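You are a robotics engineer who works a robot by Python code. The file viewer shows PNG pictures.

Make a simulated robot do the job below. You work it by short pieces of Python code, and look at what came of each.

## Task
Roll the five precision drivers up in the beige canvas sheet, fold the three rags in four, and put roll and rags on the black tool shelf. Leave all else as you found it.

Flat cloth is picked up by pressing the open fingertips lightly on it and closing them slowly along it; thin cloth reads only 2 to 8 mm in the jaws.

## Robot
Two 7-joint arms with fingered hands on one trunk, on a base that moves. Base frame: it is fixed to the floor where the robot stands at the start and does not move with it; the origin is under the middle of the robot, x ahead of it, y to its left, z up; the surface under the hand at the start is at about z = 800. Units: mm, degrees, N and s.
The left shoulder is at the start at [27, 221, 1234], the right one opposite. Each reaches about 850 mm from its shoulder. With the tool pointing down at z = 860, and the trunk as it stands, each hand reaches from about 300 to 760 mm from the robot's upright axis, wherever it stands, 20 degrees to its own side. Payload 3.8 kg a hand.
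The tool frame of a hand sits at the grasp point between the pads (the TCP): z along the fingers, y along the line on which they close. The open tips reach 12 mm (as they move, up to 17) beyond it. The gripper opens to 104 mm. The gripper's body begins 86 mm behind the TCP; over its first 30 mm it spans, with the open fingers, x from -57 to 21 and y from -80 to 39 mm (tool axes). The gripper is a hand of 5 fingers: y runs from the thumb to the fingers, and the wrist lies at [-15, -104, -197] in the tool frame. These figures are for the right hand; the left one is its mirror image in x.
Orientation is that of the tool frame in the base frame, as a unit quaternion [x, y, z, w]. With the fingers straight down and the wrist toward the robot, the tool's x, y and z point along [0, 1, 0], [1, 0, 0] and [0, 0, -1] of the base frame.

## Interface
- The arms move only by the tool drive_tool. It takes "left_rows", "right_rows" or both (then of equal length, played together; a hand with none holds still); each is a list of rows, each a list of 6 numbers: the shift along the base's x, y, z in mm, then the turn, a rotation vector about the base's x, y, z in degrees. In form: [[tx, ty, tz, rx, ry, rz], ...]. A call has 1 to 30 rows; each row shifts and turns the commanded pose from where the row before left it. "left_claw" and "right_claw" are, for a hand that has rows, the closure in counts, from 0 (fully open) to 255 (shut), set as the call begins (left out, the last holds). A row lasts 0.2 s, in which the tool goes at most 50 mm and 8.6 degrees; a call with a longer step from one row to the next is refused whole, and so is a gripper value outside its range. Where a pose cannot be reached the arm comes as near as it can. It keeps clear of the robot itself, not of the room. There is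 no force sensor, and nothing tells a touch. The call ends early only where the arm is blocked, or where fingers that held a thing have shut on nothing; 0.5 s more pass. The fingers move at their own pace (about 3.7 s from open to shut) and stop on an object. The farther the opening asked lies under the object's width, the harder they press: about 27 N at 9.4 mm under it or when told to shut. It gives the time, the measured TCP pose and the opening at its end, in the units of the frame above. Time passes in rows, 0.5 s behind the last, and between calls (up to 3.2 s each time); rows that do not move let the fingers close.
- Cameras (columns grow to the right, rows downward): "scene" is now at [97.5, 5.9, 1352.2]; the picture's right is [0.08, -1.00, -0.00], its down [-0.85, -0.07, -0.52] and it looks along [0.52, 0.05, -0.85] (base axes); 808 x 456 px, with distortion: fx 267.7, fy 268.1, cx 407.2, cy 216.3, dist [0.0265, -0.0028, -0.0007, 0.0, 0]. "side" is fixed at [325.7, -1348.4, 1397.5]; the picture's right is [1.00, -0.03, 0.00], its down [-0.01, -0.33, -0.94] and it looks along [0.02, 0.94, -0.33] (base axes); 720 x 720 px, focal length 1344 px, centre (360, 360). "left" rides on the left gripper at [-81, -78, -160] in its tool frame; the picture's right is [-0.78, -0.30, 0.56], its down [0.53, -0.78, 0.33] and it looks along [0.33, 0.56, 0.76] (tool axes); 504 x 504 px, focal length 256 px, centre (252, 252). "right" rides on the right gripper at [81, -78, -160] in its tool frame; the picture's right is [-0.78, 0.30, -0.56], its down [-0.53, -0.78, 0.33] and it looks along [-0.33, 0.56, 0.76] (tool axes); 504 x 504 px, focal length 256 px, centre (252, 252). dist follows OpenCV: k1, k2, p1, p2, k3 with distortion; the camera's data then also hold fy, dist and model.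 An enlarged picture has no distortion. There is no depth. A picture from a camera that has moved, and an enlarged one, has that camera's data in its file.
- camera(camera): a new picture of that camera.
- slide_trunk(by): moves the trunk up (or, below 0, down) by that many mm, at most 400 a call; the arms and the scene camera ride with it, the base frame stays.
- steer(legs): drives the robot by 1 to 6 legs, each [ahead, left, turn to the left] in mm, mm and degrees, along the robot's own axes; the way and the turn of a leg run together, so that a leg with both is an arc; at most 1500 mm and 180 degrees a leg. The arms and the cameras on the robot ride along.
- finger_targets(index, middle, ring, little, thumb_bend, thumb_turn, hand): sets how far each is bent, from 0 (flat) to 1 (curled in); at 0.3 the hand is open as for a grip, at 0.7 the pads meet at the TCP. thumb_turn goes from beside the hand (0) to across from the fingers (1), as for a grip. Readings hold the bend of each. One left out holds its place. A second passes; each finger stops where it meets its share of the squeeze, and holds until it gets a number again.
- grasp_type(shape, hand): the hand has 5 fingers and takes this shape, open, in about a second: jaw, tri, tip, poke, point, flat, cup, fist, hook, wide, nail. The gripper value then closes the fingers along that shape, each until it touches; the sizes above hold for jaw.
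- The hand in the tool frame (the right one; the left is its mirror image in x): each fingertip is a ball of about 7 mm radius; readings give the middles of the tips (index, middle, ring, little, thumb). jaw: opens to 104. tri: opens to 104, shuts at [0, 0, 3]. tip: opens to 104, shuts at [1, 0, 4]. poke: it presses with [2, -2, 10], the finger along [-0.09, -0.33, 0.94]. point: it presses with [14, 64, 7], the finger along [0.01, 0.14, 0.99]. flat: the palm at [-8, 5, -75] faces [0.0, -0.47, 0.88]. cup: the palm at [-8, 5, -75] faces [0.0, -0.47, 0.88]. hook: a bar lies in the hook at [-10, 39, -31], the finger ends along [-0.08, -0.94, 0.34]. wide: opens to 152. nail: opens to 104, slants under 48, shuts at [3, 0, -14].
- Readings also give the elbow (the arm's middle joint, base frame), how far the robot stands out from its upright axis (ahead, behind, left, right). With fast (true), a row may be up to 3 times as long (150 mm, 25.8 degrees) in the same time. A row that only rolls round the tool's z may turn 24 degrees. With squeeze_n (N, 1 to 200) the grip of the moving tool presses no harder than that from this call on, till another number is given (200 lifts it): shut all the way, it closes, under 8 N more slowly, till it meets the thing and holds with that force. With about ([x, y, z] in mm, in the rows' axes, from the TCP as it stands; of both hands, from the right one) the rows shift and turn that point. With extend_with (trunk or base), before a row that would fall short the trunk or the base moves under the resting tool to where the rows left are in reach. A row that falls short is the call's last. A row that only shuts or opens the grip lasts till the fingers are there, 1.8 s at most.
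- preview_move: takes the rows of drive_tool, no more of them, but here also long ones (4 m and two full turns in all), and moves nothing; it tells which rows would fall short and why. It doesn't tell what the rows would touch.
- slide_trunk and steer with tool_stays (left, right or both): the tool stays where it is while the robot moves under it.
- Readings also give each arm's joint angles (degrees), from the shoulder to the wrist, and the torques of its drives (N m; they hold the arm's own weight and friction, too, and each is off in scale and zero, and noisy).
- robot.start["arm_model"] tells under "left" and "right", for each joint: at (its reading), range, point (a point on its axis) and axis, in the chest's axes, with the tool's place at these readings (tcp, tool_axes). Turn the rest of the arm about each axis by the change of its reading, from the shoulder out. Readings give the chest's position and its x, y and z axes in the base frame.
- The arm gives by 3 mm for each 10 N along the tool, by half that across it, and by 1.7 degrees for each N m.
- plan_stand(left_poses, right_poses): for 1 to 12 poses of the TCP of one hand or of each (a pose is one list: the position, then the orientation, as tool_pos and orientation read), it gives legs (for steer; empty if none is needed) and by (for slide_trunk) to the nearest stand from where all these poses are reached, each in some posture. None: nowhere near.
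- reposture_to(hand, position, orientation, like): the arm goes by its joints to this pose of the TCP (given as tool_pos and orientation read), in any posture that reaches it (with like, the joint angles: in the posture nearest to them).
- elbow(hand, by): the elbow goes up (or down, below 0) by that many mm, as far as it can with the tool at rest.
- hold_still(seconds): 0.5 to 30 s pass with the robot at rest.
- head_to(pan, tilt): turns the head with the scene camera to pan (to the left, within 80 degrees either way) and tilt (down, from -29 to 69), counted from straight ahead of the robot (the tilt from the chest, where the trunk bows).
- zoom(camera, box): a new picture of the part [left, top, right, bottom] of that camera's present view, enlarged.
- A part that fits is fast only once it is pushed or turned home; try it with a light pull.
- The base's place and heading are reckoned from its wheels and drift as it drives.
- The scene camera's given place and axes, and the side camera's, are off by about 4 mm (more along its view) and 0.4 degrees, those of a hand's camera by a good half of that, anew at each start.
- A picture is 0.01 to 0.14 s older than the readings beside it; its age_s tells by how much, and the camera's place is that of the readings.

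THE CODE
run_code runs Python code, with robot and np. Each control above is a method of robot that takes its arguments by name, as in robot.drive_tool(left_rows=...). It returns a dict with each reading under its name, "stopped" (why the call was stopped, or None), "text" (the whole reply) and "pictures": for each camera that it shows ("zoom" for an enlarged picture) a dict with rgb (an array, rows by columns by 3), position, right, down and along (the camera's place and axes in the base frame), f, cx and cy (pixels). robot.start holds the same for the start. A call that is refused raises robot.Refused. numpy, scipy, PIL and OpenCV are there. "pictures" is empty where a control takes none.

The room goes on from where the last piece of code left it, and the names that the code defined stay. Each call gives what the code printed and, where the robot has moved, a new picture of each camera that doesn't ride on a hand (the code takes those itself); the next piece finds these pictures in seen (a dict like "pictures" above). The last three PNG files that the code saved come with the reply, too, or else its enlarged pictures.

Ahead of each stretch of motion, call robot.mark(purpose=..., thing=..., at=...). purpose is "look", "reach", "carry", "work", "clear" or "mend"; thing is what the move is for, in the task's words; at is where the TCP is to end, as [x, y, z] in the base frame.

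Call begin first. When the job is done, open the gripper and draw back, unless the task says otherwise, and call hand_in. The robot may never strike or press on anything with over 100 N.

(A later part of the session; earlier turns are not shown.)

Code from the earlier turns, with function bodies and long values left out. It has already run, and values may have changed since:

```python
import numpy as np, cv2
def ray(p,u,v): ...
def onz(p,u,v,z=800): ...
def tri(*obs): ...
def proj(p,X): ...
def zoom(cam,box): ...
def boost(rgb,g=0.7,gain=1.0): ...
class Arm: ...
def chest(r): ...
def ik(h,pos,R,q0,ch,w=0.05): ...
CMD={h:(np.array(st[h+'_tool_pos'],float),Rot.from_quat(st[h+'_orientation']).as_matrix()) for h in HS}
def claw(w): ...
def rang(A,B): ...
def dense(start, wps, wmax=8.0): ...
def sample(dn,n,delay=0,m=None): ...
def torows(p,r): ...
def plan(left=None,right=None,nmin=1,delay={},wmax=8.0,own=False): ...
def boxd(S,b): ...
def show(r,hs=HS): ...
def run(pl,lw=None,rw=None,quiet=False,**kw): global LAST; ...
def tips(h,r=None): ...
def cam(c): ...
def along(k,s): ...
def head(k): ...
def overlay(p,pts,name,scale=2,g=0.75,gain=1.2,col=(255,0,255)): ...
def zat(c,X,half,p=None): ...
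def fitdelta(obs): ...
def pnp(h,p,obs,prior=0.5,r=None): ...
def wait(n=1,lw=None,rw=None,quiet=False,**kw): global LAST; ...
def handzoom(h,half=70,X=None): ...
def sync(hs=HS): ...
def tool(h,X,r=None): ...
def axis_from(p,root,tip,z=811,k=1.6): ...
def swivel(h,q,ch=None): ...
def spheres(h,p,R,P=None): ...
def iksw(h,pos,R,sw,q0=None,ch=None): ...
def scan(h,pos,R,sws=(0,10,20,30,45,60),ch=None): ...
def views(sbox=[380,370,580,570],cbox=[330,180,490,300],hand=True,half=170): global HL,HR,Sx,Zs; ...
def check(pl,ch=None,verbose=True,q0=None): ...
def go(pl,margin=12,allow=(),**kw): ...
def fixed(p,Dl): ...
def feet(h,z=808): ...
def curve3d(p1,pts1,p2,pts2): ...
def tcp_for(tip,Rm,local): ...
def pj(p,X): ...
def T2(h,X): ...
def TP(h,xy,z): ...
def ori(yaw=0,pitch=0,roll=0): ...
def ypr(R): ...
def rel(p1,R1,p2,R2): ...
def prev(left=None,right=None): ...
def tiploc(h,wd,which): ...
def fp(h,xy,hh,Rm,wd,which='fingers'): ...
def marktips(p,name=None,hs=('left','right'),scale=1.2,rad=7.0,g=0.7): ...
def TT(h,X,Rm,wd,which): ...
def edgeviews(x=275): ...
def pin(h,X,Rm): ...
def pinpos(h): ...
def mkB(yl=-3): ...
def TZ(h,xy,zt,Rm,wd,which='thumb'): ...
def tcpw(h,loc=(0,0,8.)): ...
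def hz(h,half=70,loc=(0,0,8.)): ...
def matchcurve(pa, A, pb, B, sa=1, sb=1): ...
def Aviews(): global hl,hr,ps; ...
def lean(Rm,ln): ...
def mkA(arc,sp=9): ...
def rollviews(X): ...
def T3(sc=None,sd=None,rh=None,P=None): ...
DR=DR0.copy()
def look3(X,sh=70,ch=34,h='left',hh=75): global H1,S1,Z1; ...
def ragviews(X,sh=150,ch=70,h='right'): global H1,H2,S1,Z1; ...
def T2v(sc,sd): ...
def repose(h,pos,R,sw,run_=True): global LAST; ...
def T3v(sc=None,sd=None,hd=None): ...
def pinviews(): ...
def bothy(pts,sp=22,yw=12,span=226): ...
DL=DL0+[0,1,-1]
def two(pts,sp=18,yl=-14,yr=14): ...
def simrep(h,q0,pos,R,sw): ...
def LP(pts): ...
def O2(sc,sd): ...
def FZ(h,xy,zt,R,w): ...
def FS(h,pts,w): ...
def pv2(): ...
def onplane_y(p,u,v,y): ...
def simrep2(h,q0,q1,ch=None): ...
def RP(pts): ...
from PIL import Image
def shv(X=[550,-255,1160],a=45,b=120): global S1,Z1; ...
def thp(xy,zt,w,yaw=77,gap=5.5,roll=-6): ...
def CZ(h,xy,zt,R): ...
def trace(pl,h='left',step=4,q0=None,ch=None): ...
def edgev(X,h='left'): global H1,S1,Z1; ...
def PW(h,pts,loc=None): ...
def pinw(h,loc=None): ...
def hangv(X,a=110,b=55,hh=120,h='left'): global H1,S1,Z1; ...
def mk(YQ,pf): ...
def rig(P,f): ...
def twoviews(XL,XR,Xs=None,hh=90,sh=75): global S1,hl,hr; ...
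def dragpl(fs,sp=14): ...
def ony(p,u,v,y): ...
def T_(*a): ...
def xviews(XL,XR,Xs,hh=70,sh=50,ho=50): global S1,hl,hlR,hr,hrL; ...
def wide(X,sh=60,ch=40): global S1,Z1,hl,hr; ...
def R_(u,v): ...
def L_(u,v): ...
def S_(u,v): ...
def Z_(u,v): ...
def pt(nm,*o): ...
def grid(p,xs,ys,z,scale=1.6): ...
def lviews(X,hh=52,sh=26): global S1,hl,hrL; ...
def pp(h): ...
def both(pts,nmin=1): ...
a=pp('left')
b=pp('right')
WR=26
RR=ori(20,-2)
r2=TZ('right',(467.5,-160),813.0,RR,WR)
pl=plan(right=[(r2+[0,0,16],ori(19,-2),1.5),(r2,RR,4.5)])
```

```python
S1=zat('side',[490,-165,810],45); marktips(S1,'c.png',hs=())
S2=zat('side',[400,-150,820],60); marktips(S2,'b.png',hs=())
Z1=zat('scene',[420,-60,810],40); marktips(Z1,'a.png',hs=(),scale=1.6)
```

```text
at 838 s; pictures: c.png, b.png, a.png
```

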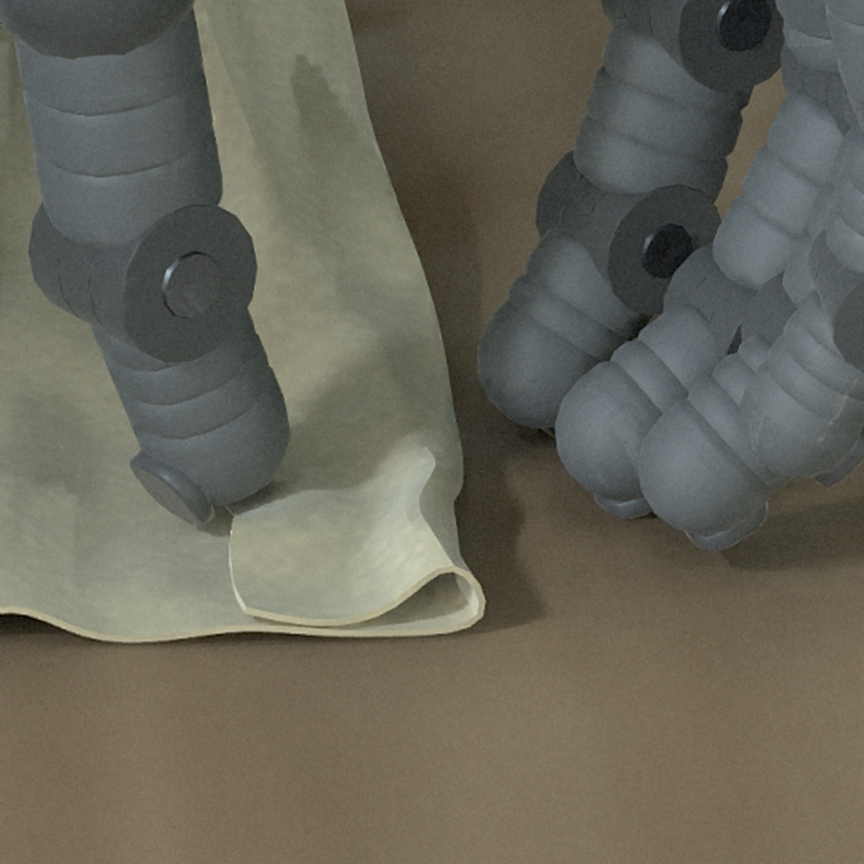

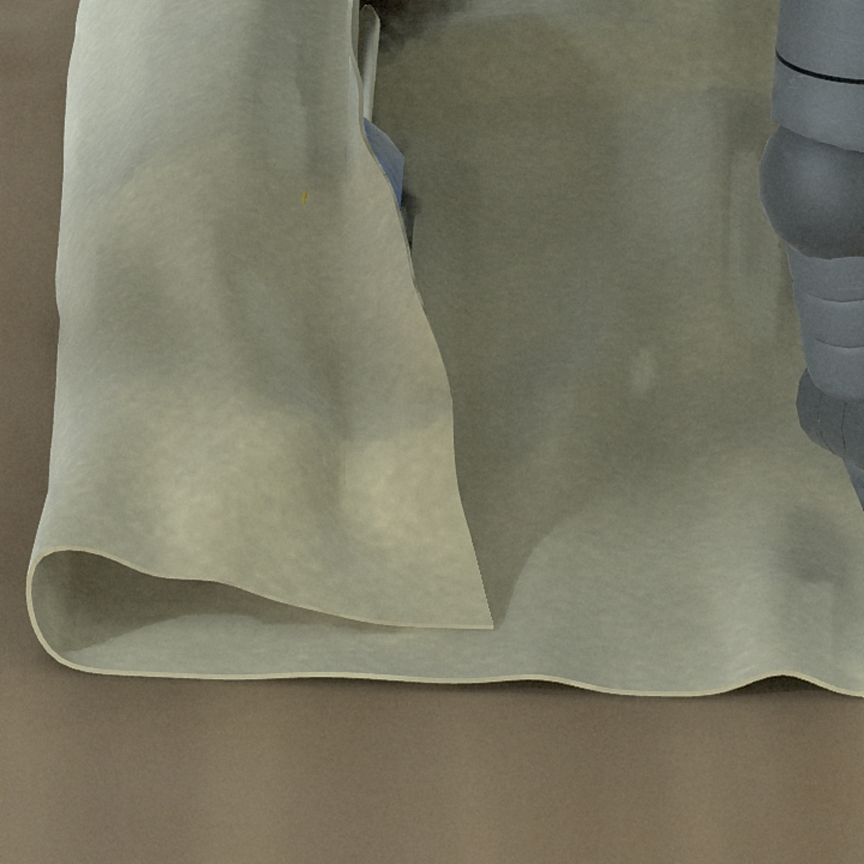

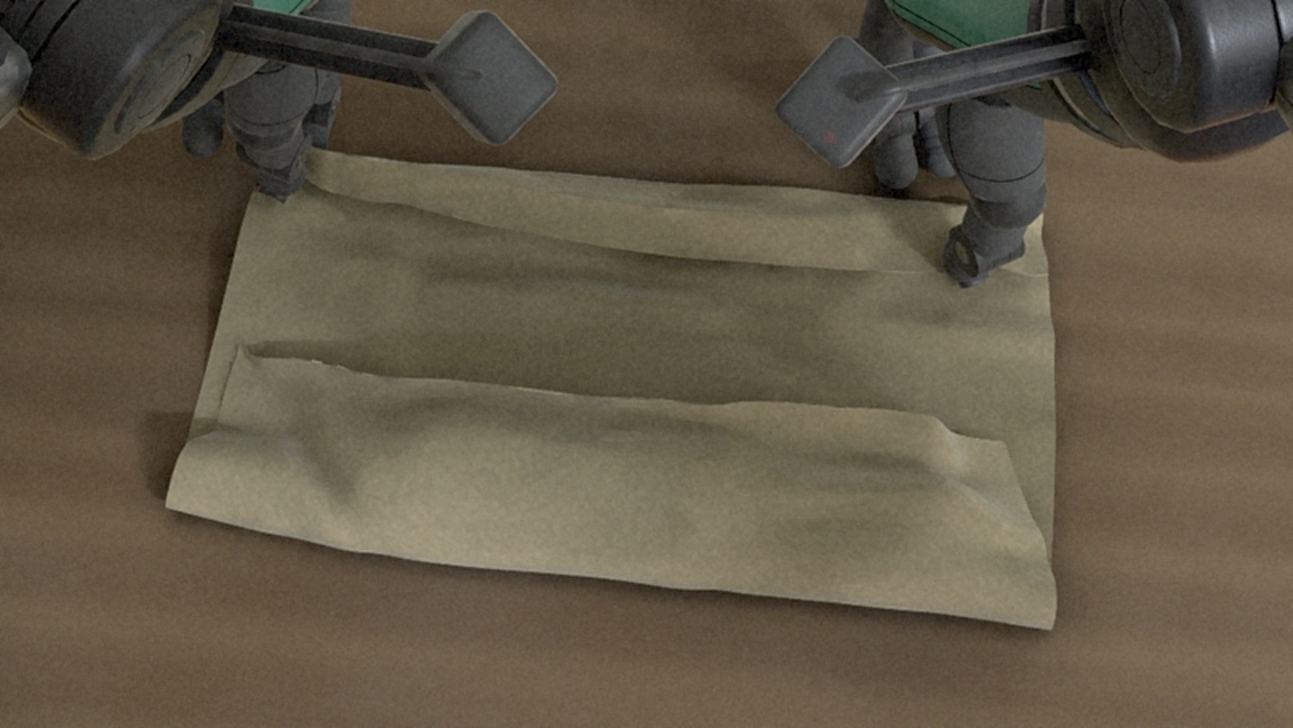

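```python
robot.mark(purpose='reach',thing='beige canvas sheet',at=[488,-156,816])
R_=ori(20,-6)
p=TZ('right',(479,-156),812.5,R_,0)
print(p,CMD['right'][0])
pl=plan(right=[(p,R_,2)],nmin=6)
go(pl,rw=0,squeeze_n=15,allow=('left table','right table','right limit','hands'))
wait(1,rw=0)
print(tips('right')+DR)
S1=zat('side',[490,-165,810],45); marktips(S1,'c.png',hs=())
hr=fixed(zat('right',np.array([487,-152,805])-DR,70),DR);hlR=fixed(zat('left',np.array([487,-152,805])-DL,50),DL)
Image.fromarray(np.hstack([marktips(hr,hs=(),scale=1.5),marktips(hlR,hs=(),scale=1.5)])).save('b.png')
```

```text
[ 489.3 -156.1  814.4] [ 489.9 -155.8  815.1]
right end q [ 33.5  10.2 -32.3  58.1  24.2 -52.3   0.9] elbow [ 110.3 -301.5 1086.8]
rows 6 {'hands': (24, (14, 14), 6)} {}
t 839.2 stopped None chest [-106.8, -43.9, 1317.6]
right [ 490.8 -155.2  817.5] err [1.5 0.9 3.1] 0.8 w 0.0 elbow [109.0, -302.9, 1085.9] q [33.1, 10.5, -32.2, 59.2, 24.2, -52.0, 1.0] tq [11.6, -0.07, 3.0, 3.65, 0.04, -0.19, -0.15]
    tips [[6.0, 8.8, 3.8], [-11.5, 0.1, 3.8], [-28.4, 0.0, 0.3], [-43.8, 1.6, -12.6], [-0.5, -7.3, 2.7]]
t 840.0 stopped None chest [-107.2, -43.9, 1317.6]
right [ 490.3 -155.4  817.2] err [1.  0.7 2.8] 0.7 w 0.0 elbow [109.9, -303.1, 1086.0] q [33.2, 10.4, -32.2, 59.0, 24.1, -52.2, 1.0] tq [11.88, 0.16, 3.27, 4.36, 0.08, 0.14, 0.0]
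    tips [[6.6, 3.5, 4.7], [-11.4, 0.8, 4.5], [-28.4, 0.0, 0.3], [-43.8, 1.6, -12.6], [1.2, -2.9, 3.7]]
[[ 488.4 -145.2  806.7]
 [ 492.1 -163.   807.2]
 [ 497.6 -179.1  811.5]
 [ 505.5 -192.5  824.2]
 [ 484.4 -152.4  808.3]]
at 840 s; pictures: scene, side, c.png, b.png
```

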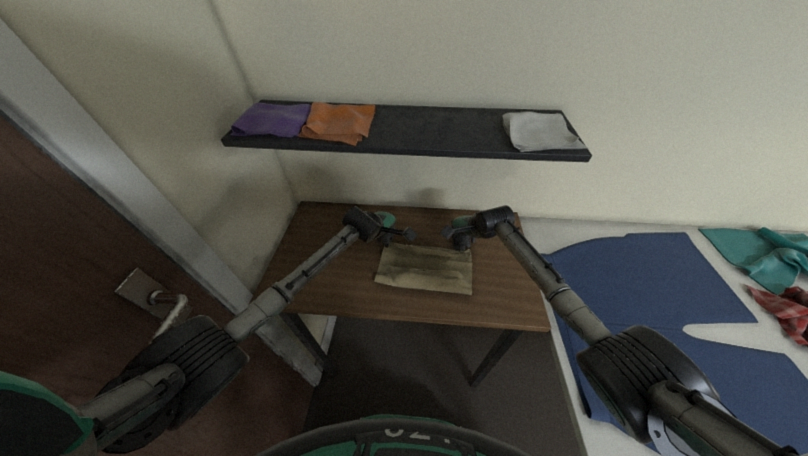

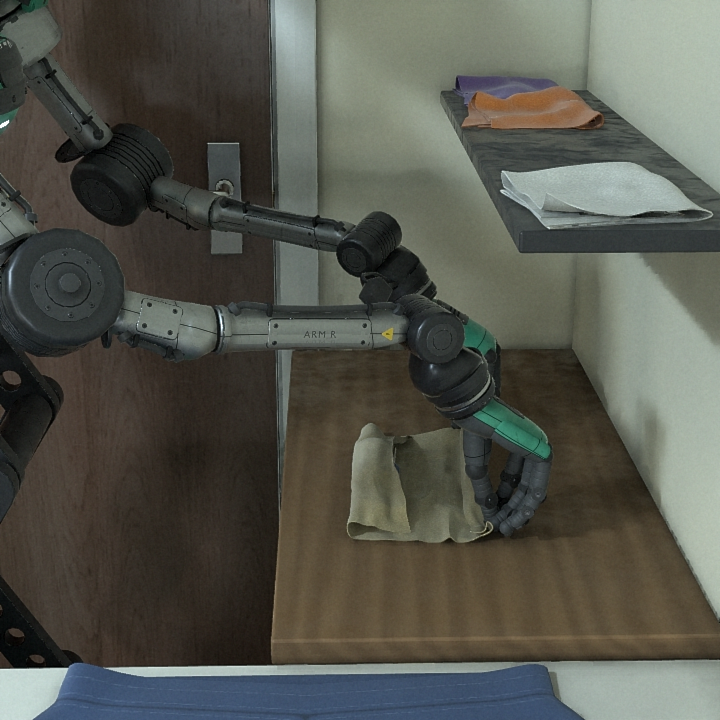

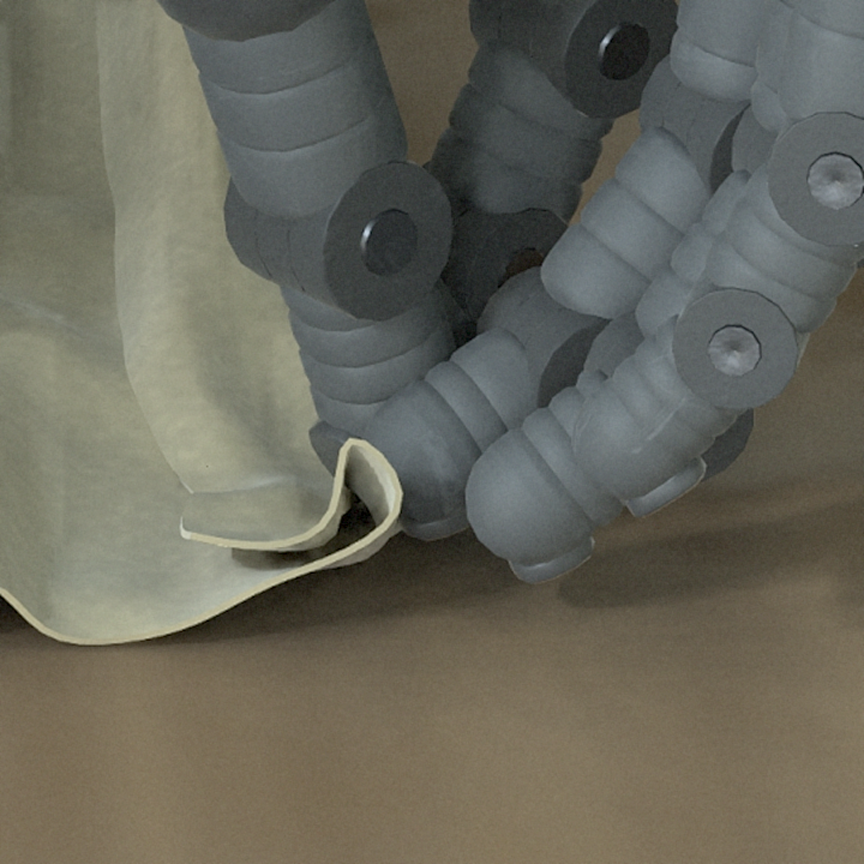

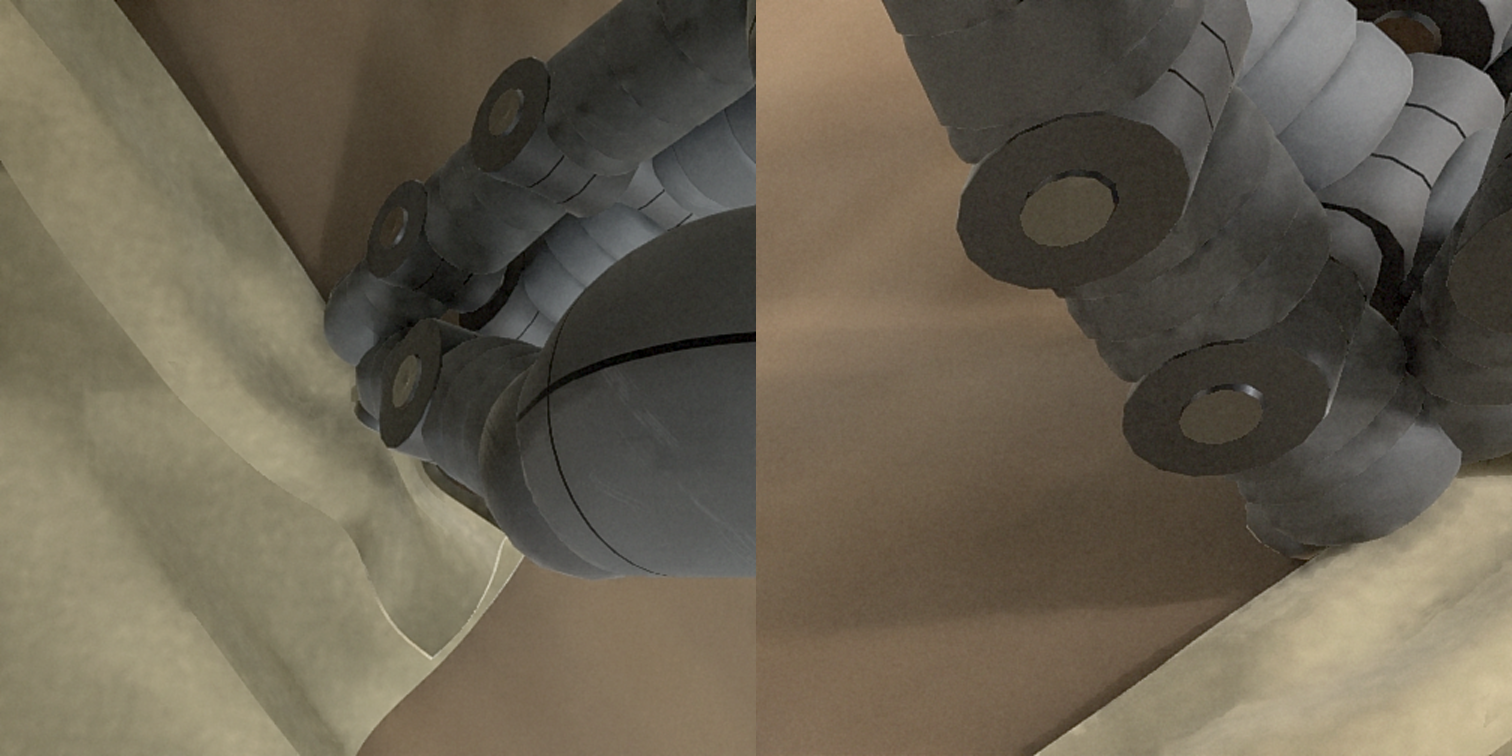

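```python
robot.mark(purpose='work',thing='beige canvas sheet',at=[480,-158,840])
print(pp('right'),pp('left'))
pl=both([((476,56,836),(478,-154,832),2,-2,-10,20,8)])
go(pl,allow=('left table','right table','right limit','hands'))
print(tips('right')+DR)
S1=zat('side',[470,-165,820],55); marktips(S1,'c.png',hs=())
hr=fixed(zat('right',np.array([478,-152,825])-DR,70),DR);hlR=fixed(zat('left',np.array([478,-152,825])-DL,50),DL)
Image.fromarray(np.hstack([marktips(hr,hs=(),scale=1.5),marktips(hlR,hs=(),scale=1.5)])).save('b.png')
```

```text
[ 483.6 -154.3  805.3] [479.4  56.1 827.6]
left end q [ 27.6  15.5 -38.7  75.2  11.4 -52.8  26.8] elbow [  82.8  237.1 1072.1]
right end q [ 29.   13.6 -31.2  69.5  23.  -53.8   3.6] elbow [  90.6 -319.1 1076.1]
rows 5 {'hands': (23, (14, 14), 1)} {'q2': (np.float64(14.8), 0)}
t 841.7 stopped None chest [-106.5, -43.8, 1317.6]
left [477.2  45.7 843. ] err [-0.2 -0.3 -2. ] 0.2 w 0.0 elbow [82.9, 237.0, 1071.0] q [27.4, 15.4, -38.7, 75.2, 11.0, -52.8, 27.1] tq [13.1, 0.15, 3.35, 6.19, -0.21, 0.66, -0.04]
    tips [[-4.1, 7.8, 4.8], [9.6, 3.5, 4.5], [27.7, -0.5, -0.4], [42.7, 1.5, -12.8], [-0.7, -5.2, 3.0]]
right [ 482.2 -156.2  840.1] err [-1.2 -0.3 -1.3] 0.3 w 0.0 elbow [89.8, -319.9, 1075.9] q [28.8, 13.7, -31.3, 69.8, 22.9, -54.2, 3.6] tq [14.51, -0.34, 4.43, 6.71, 0.13, 0.83, -0.03]
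    tips [[8.2, 5.7, 5.8], [-10.9, -3.2, 3.4], [-28.4, 0.0, 0.3], [-43.8, 1.6, -12.6], [0.1, -0.5, 2.3]]
[[ 482.  -143.6  828.6]
 [ 480.3 -164.6  831.3]
 [ 489.5 -179.9  834.3]
 [ 496.7 -193.6  847.2]
 [ 479.1 -153.3  832.3]]
at 844 s; pictures: scene, side, c.png, b.png
```

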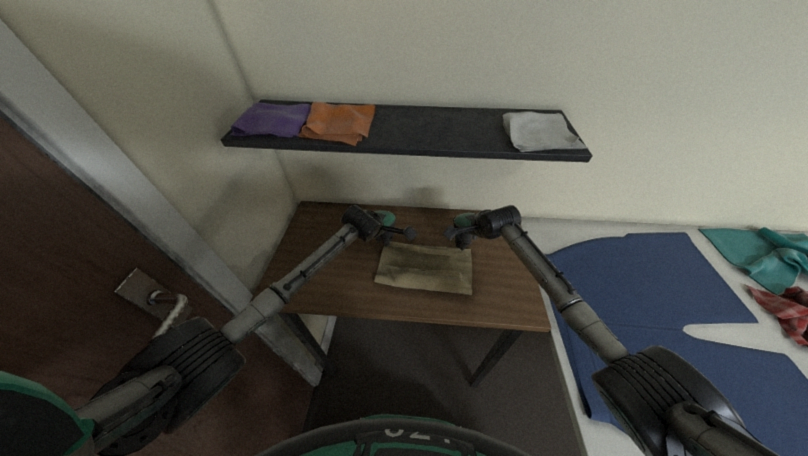

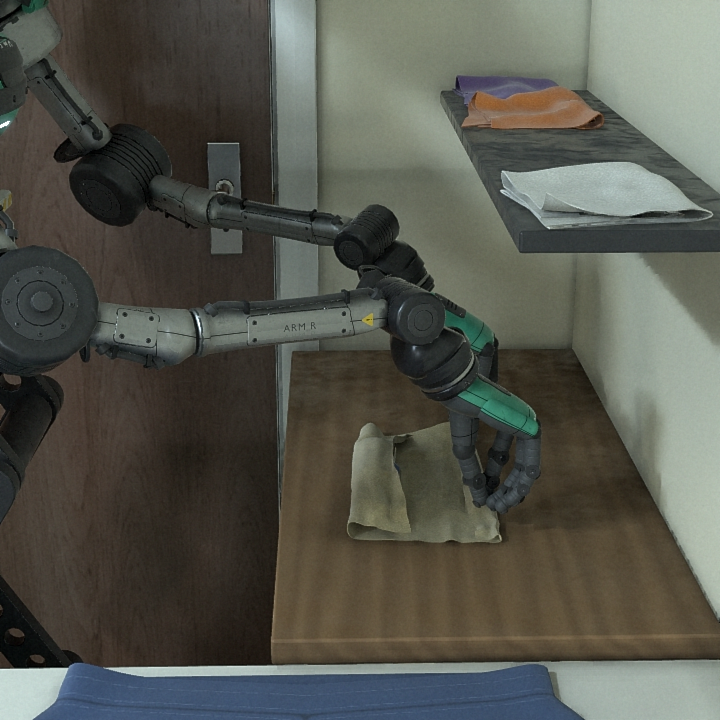

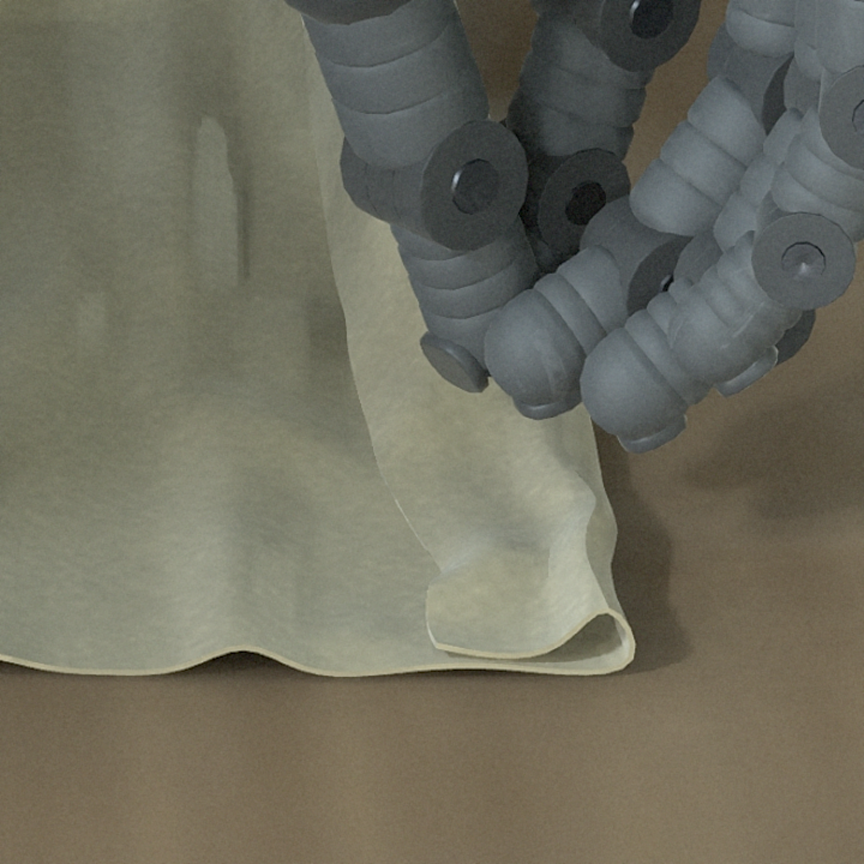

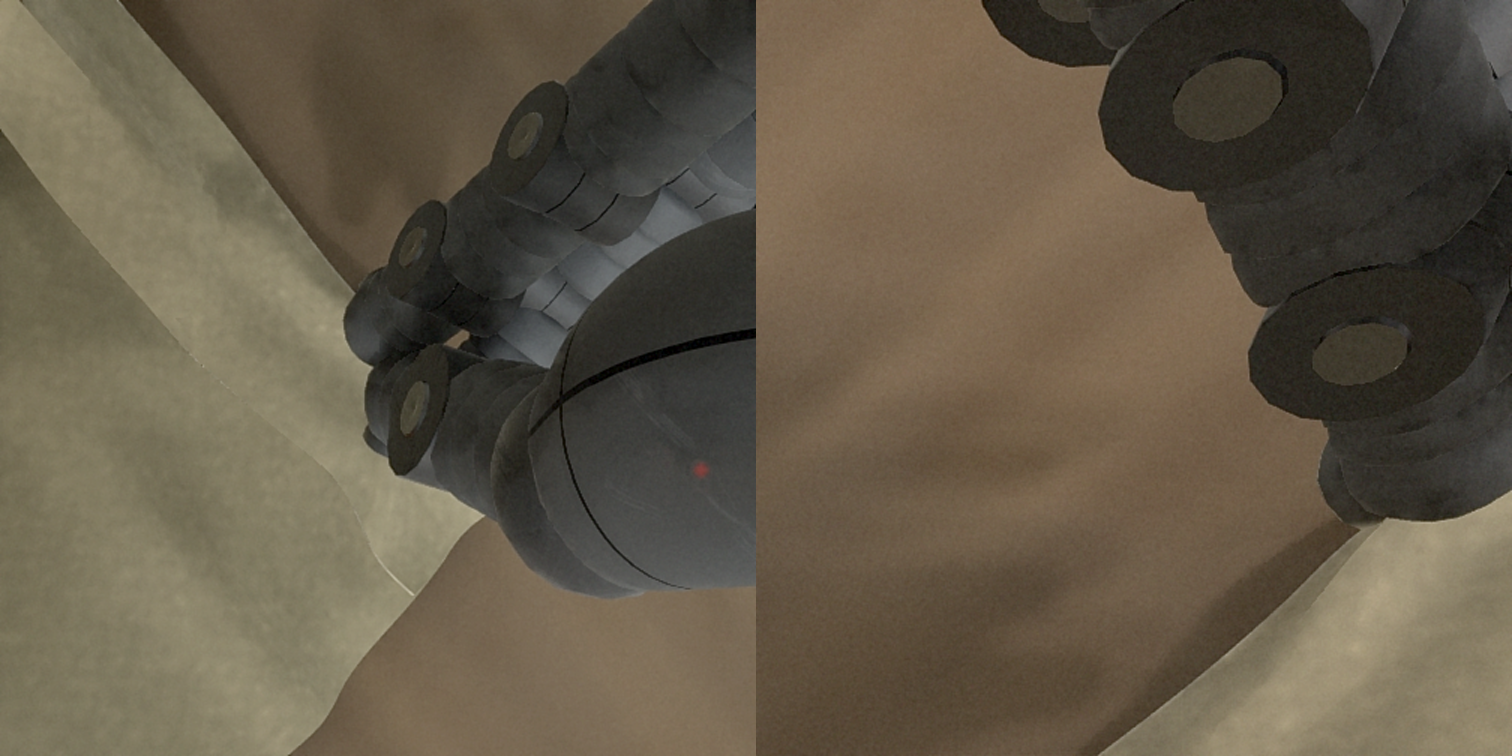

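```python
robot.mark(purpose='mend',thing='beige canvas sheet',at=[457,48,900])
pl=both([((470,57,862),(490,-156,865),2,-2,-10,20,14),((455,58,893),(490,-156,880),2,-2,-10,20,12)])
go(pl,rw=36,allow=('left table','right table','right limit','hands'))
S1=zat('side',[440,-120,845],75); marktips(S1,'c.png',hs=())
hr=fixed(zat('right',np.array([460,-130,830])-DR,100),DR);hlR=fixed(zat('left',np.array([460,-130,830])-DL,80),DL)
Image.fromarray(np.hstack([marktips(hr,hs=(),scale=1.5),marktips(hlR,hs=(),scale=1.5)])).save('b.png')
Z1=zat('scene',[420,-60,810],40); marktips(Z1,'a.png',hs=(),scale=1.6)
```

```text
left end q [ 25.4  19.7 -37.   90.1  12.7 -63.4  28. ] elbow [  72.4  258.7 1071.8]
right end q [ 31.8  14.6 -30.2  74.2  24.3 -60.6   4.1] elbow [ 102.1 -324.7 1084.9]
rows 6 {'hands': (24, (14, 14), 0), 'left lever': (26, 16, 6), 'right shelf': (30, 11, 6)} {'q2': (np.float64(15.5), 0)}
t 846.1 stopped None chest [-106.5, -43.8, 1317.6]
left [455.8  48.6 899.7] err [-0.6  0.6 -2.3] 0.2 w 0.0 elbow [71.0, 257.9, 1070.9] q [25.1, 19.5, -36.8, 90.0, 12.3, -63.4, 27.9] tq [12.83, 0.12, 3.94, 6.21, -0.24, 0.68, -0.09]
    tips [[-4.1, 7.8, 4.8], [9.6, 3.5, 4.5], [27.7, -0.5, -0.4], [42.7, 1.5, -12.8], [-0.7, -5.2, 3.0]]
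right [ 494.2 -158.   888.3] err [-1.2 -0.1 -1.1] 0.4 w 36.8 elbow [102.1, -323.9, 1085.0] q [31.7, 14.6, -30.2, 74.2, 24.3, -60.9, 3.9] tq [15.34, 0.22, 4.78, 6.64, 0.14, 0.87, 0.05]
    tips [[5.5, 25.5, 3.7], [-11.3, 25.1, 3.5], [-28.1, 26.2, -0.4], [-42.1, 28.6, -11.4], [-0.2, -27.2, 3.3]]
at 846 s; pictures: scene, side, c.png, b.png, a.png
```

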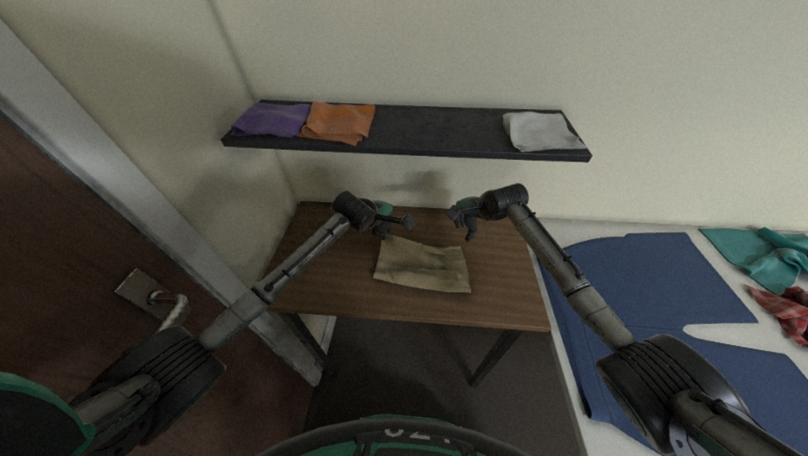

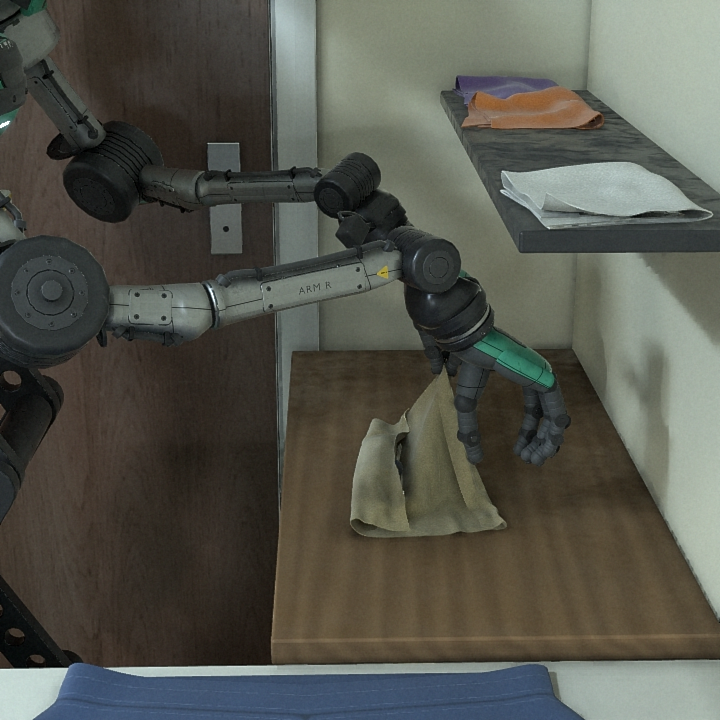

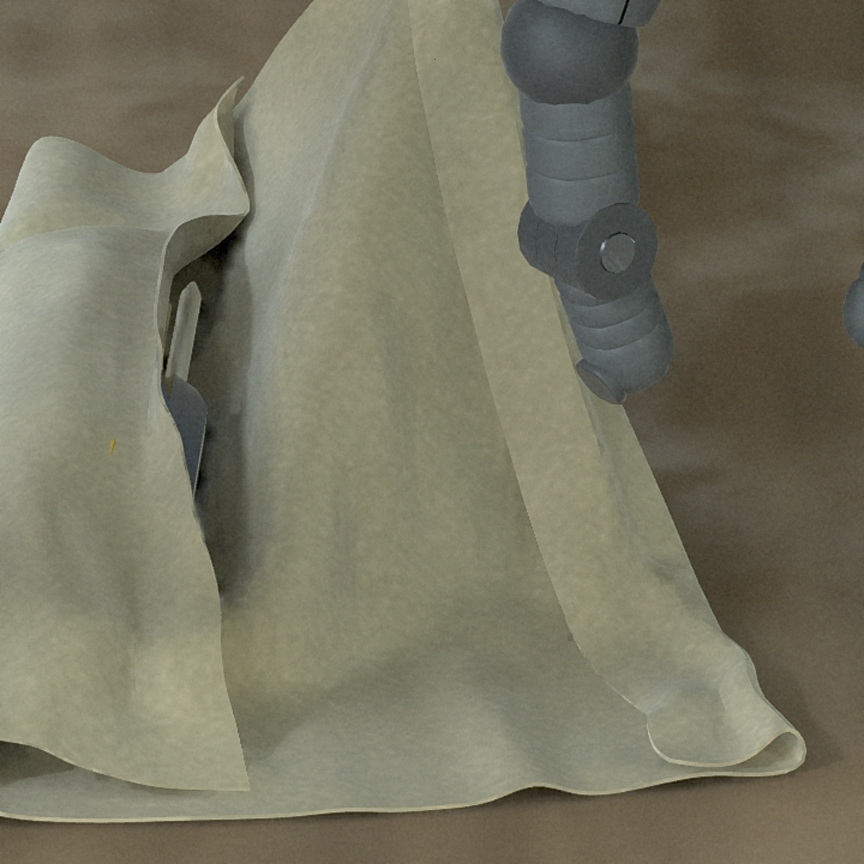

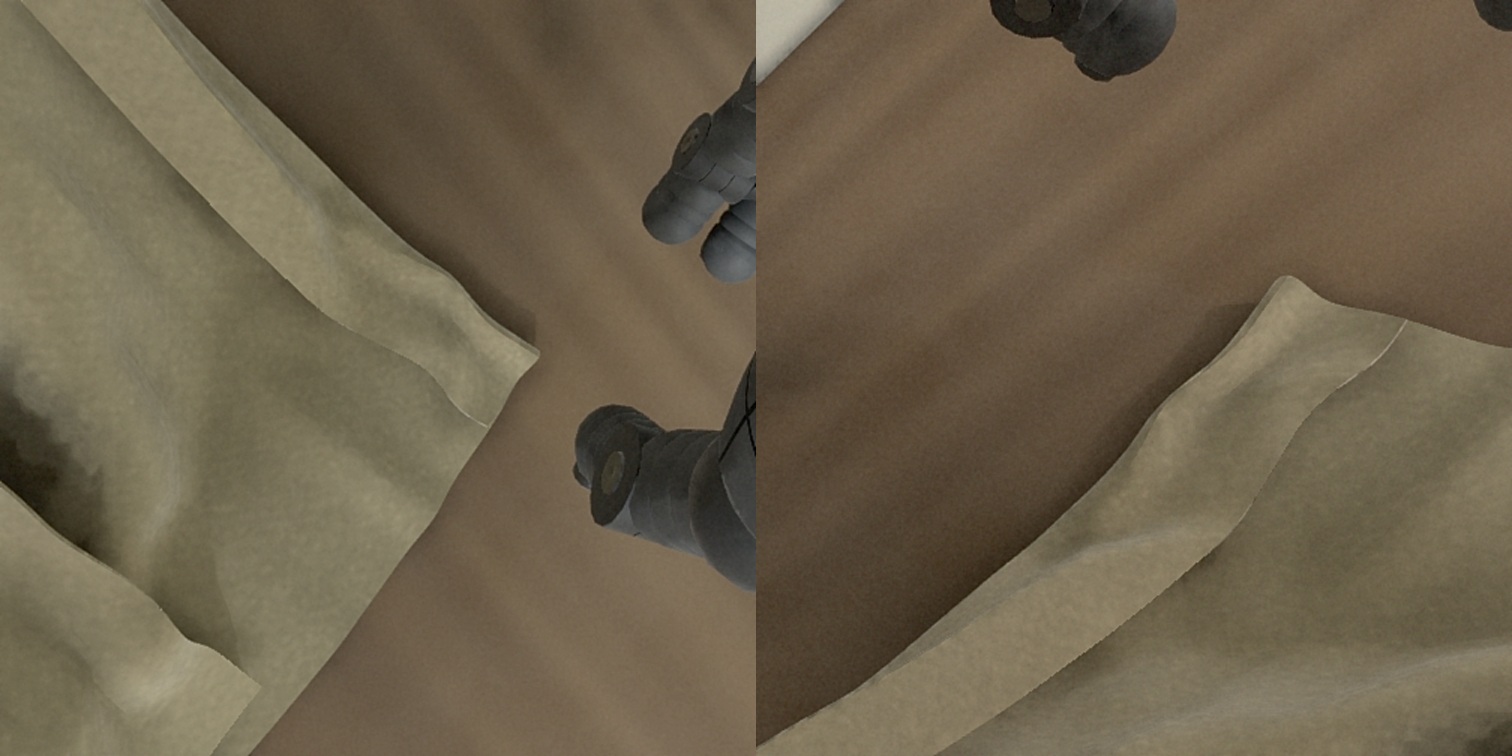

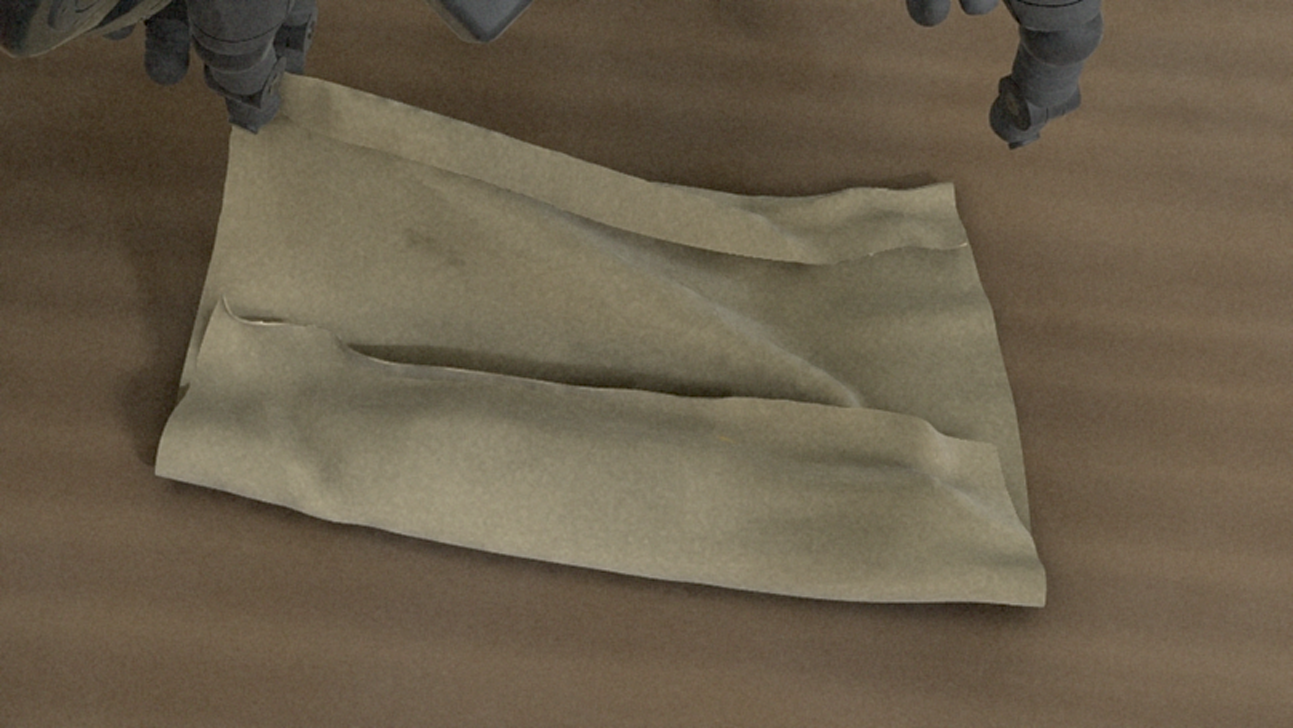

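```python
def curve3(pA,ptsA,sA,pB,ptsB,sB):
    out=[]
    B=np.array(ptsB,float)/sB
    dense_=np.vstack([np.linspace(B[i],B[i+1],60) for i in range(len(B)-1)])
    def ray(p,u,v):
        d=np.array(p['along'])+np.array(p['right'])*(u-p['cx'])/p['f']+np.array(p['down'])*(v-p['cy'])/p['f'];return np.array(p['position']),d/np.linalg.norm(d)
    for u,v in np.array(ptsA,float)/sA:
        o,d=ray(pA,u,v);best=None
        for q in dense_:
            o2,d2=ray(pB,*q)
            t=np.linalg.lstsq(np.array([d,-d2]).T,o2-o,rcond=None)[0]
            a,b=o+t[0]*d,o2+t[1]*d2;e=np.linalg.norm(a-b)
            if best is None or e<best[0]: best=(e,(a+b)/2)
        out.append(best[1]);print(np.round(best[1],1),round(best[0],1))
    return out
print(S1['rgb'].shape,Z1['rgb'].shape,hr['rgb'].shape)
print('crest')
curve3(Z1,[(953,183),(860,188),(780,197),(650,181),(560,150),(500,130)],1.6,S1,[(803,750),(745,655),(715,615),(680,530),(625,405),(520,150)],864/S1['rgb'].shape[0])
print('crest hr')
curve3(hr,[(538,352),(445,268),(410,245),(300,145),(160,0)],1.5,S1,[(803,750),(745,655),(715,615),(680,530),(625,405),(520,150)],864/S1['rgb'].shape[0])
print('edge')
curve3(Z1,[(967,243),(880,252),(810,264),(700,246),(600,220),(500,185)],1.6,S1,[(655,755),(645,710),(580,650),(540,550),(500,420),(440,160),(410,0)],864/S1['rgb'].shape[0])
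```

```text
(720, 720, 3) (455, 808, 3) (504, 504, 3)
crest
[ 495.7 -157.1  811.2] 0.0
[ 488.8 -126.5  814.7] 0.0
[ 492.1 -101.9  802.7] 0.0
[481.4 -58.7 821.1] 0.0
[466.3 -29.8 854.1] 0.0
[467.7 -11.6 855.6] 6.0
crest hr
[ 502.5 -157.6  802.2] 2.3
[ 506.  -125.1  785.7] 0.0
[ 499.  -113.6  794.9] 0.0
[497.3 -74.5 786.6] 0.0
[503.  -16.5 763.1] 0.0
edge
[ 474.3 -160.7  808.4] 0.0
[ 474.  -134.   800.9] 0.0
[ 466.4 -111.2  802.6] 0.0
[458.8 -75.1 819.2] 0.0
[454.3 -43.3 835.8] 0.0
[449.4 -12.5 857. ] 0.0
at 846 s; pictures: none, as the robot has not moved
```

```python
robot.mark(purpose='reach',thing='beige canvas sheet',at=[486,-100,822])
R_=ori(22,-8)
p=TZ('right',(506,-92),815,R_,32,which='fingers')
print(p)
pl=plan(right=[(p+[4,-22,32],ori(22,-5),22),(p,R_,10)])
go(pl,rw=32,allow=('left table','right table','right limit'))
print(tips('right')+DR)
def rv(X,Xs=None,sh=55,hh=80):
    global S1,hr,hlR
    S1=zat('side',Xs if Xs is not None else X,sh); marktips(S1,'c.png',hs=())
    hr=fixed(zat('right',np.array(X)-DR,hh),DR);hlR=fixed(zat('left',np.array(X)-DL,55),DL)
    Image.fromarray(np.hstack([marktips(hr,hs=(),scale=1.5),marktips(hlR,hs=(),scale=1.5)])).save('b.png')
rv([482,-100,815])
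```

```text
[ 486.4 -101.2  822. ]
right end q [ 36.7   4.2 -35.   54.4  21.  -54.8   3.7] elbow [ 124.  -269.9 1094.5]
rows 8 {'hands': (19, (14, 14), 4), 'right shelf': (32, 11, 1)} {}
t 848.2 stopped None chest [-106.2, -43.8, 1316.8]
right [ 485.6 -101.3  821. ] err [-0.8 -0.1 -1. ] 0.1 w 31.3 elbow [126.9, -279.0, 1096.8] q [37.7, 6.3, -39.4, 55.2, 23.6, -54.2, 6.4] tq [15.55, -1.96, 3.97, 5.99, 0.11, 0.8, 0.02]
    tips [[5.5, 23.2, 3.9], [-10.8, 22.7, 4.2], [-28.7, 23.6, -0.5], [-42.0, 26.2, -11.5], [0.3, -24.2, 3.1]]
[[ 501.9  -84.8  808.4]
 [ 507.5 -100.1  808.2]
 [ 515.6 -116.1  812.8]
 [ 524.4 -126.9  823.3]
 [ 460.4 -107.2  815.8]]
at 848 s; pictures: scene, side, c.png, b.png
```

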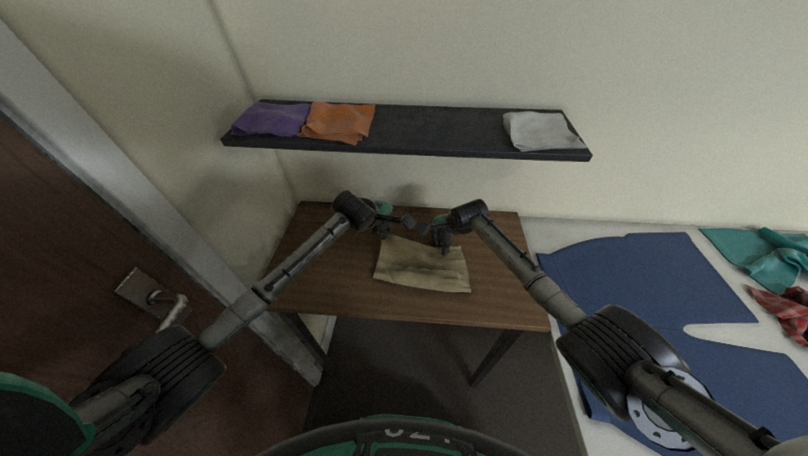

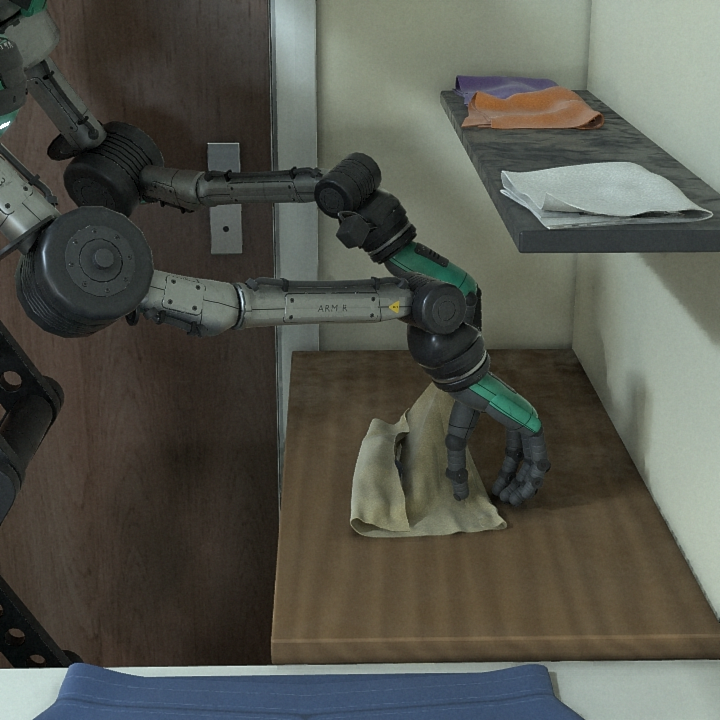

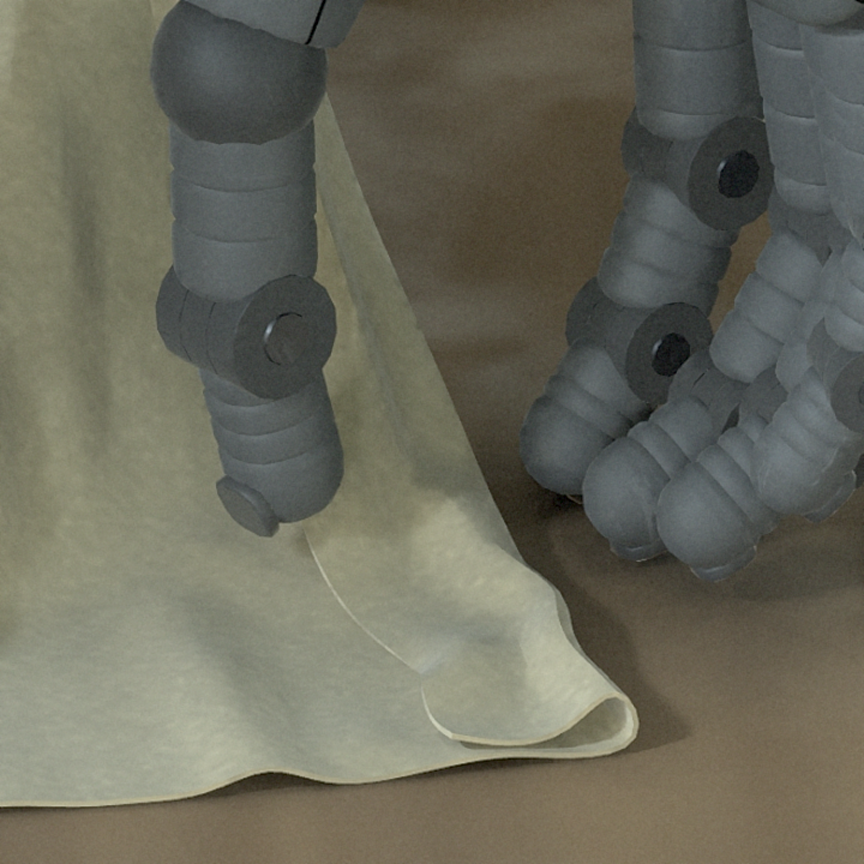

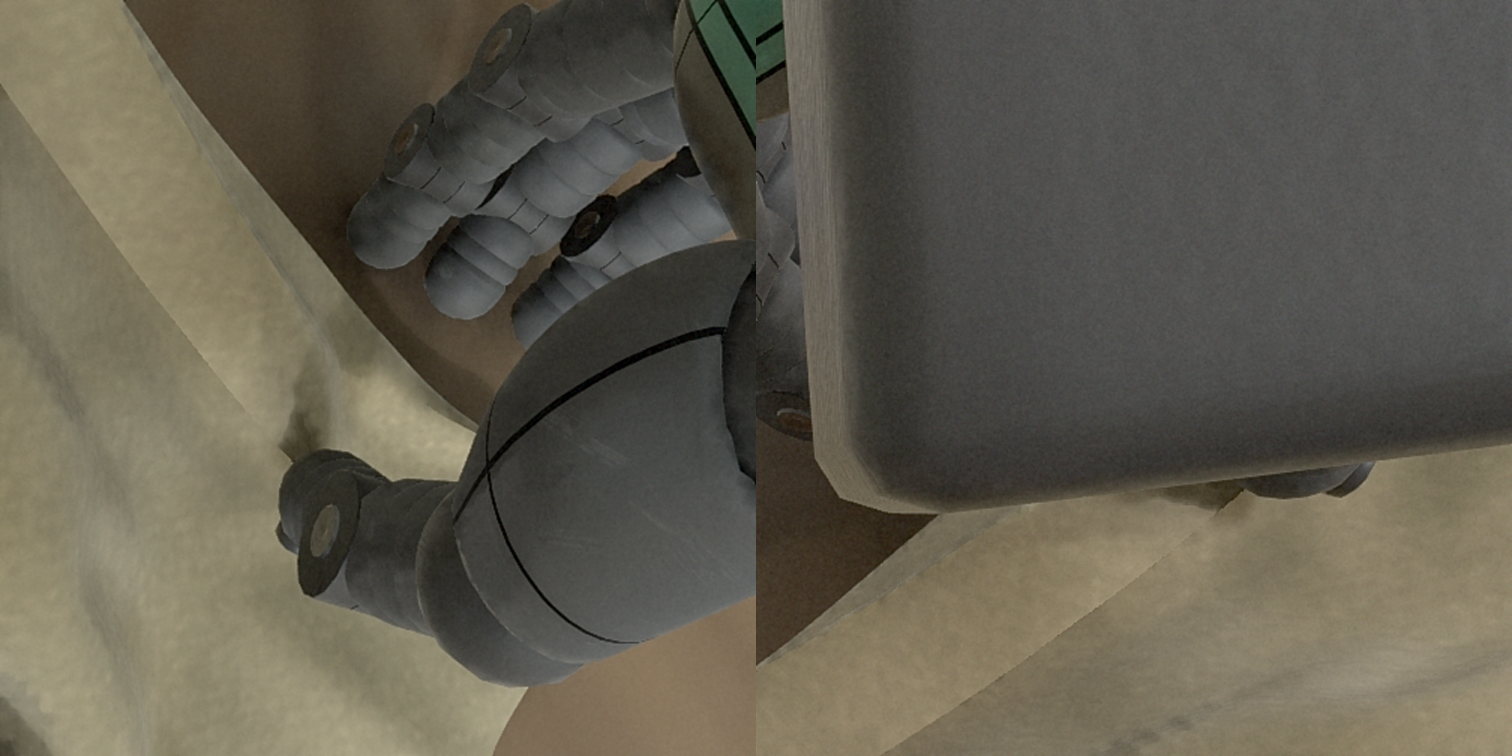

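```python
R_=ori(22,-2)
p=TZ('right',(461,-106),814,R_,32)
pl=plan(right=[(p,R_,4)],nmin=2)
go(pl,allow=('left table','right table','right limit'))
print(tips('right')+DR)
p=TZ('right',(464,-105),813.5,R_,2)
pl=plan(right=[(p,R_,4)],nmin=7)
go(pl,rw=0,squeeze_n=15,allow=('left table','right table','right limit'))
print(tips('right')+DR)
rv([472,-100,815])
```

```text
right end q [ 33.5   8.4 -39.1  59.7  21.6 -48.1   7.8] elbow [ 110.3 -289.5 1083.6]
rows 3 {'hands': (29, (14, 14), 0)} {}
t 849.3 stopped None chest [-106.7, -43.6, 1316.9]
right [485.8 -99.3 817.4] err [-0.1  0.6  1.4] 0.6 w 31.5 elbow [107.9, -291.1, 1083.1] q [33.1, 8.6, -39.0, 60.6, 21.1, -47.9, 8.3] tq [12.68, -1.38, 3.4, 5.55, 0.09, 0.47, -0.01]
    tips [[6.4, 22.8, 3.4], [-10.8, 22.7, 4.2], [-28.7, 23.6, -0.5], [-42.0, 26.2, -11.5], [0.3, -24.2, 3.1]]
[[ 502.   -81.9  807.9]
 [ 508.3  -97.9  807.1]
 [ 515.9 -114.1  811.8]
 [ 523.5 -125.4  822.7]
 [ 460.7 -105.1  809.4]]
right end q [ 31.3  10.2 -38.9  63.8  21.1 -49.2   8.7] elbow [ 100.2 -298.3 1077.9]
rows 7 {'hands': (33, (14, 14), 7)} {}
t 852.8 stopped None chest [-106.5, -43.7, 1316.8]
right [ 475.3 -103.8  817.2] err [0.3 0.8 1.2] 0.4 w 0.0 elbow [99.2, -299.1, 1077.0] q [31.0, 10.3, -38.9, 64.4, 20.7, -49.1, 9.1] tq [12.3, 0.12, 3.98, 4.71, -0.12, 0.09, -0.08]
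    tips [[7.7, 3.4, 5.4], [-12.4, -0.1, 3.9], [-27.8, -0.3, 0.8], [-41.8, 2.6, -12.2], [0.7, -7.3, 4.2]]
[[ 472.9  -92.4  806.2]
 [ 477.2 -112.4  807.8]
 [ 482.8 -126.7  810.9]
 [ 491.1 -138.5  823.8]
 [ 465.7 -102.9  807.7]]
at 853 s; pictures: scene, side, c.png, b.png
```

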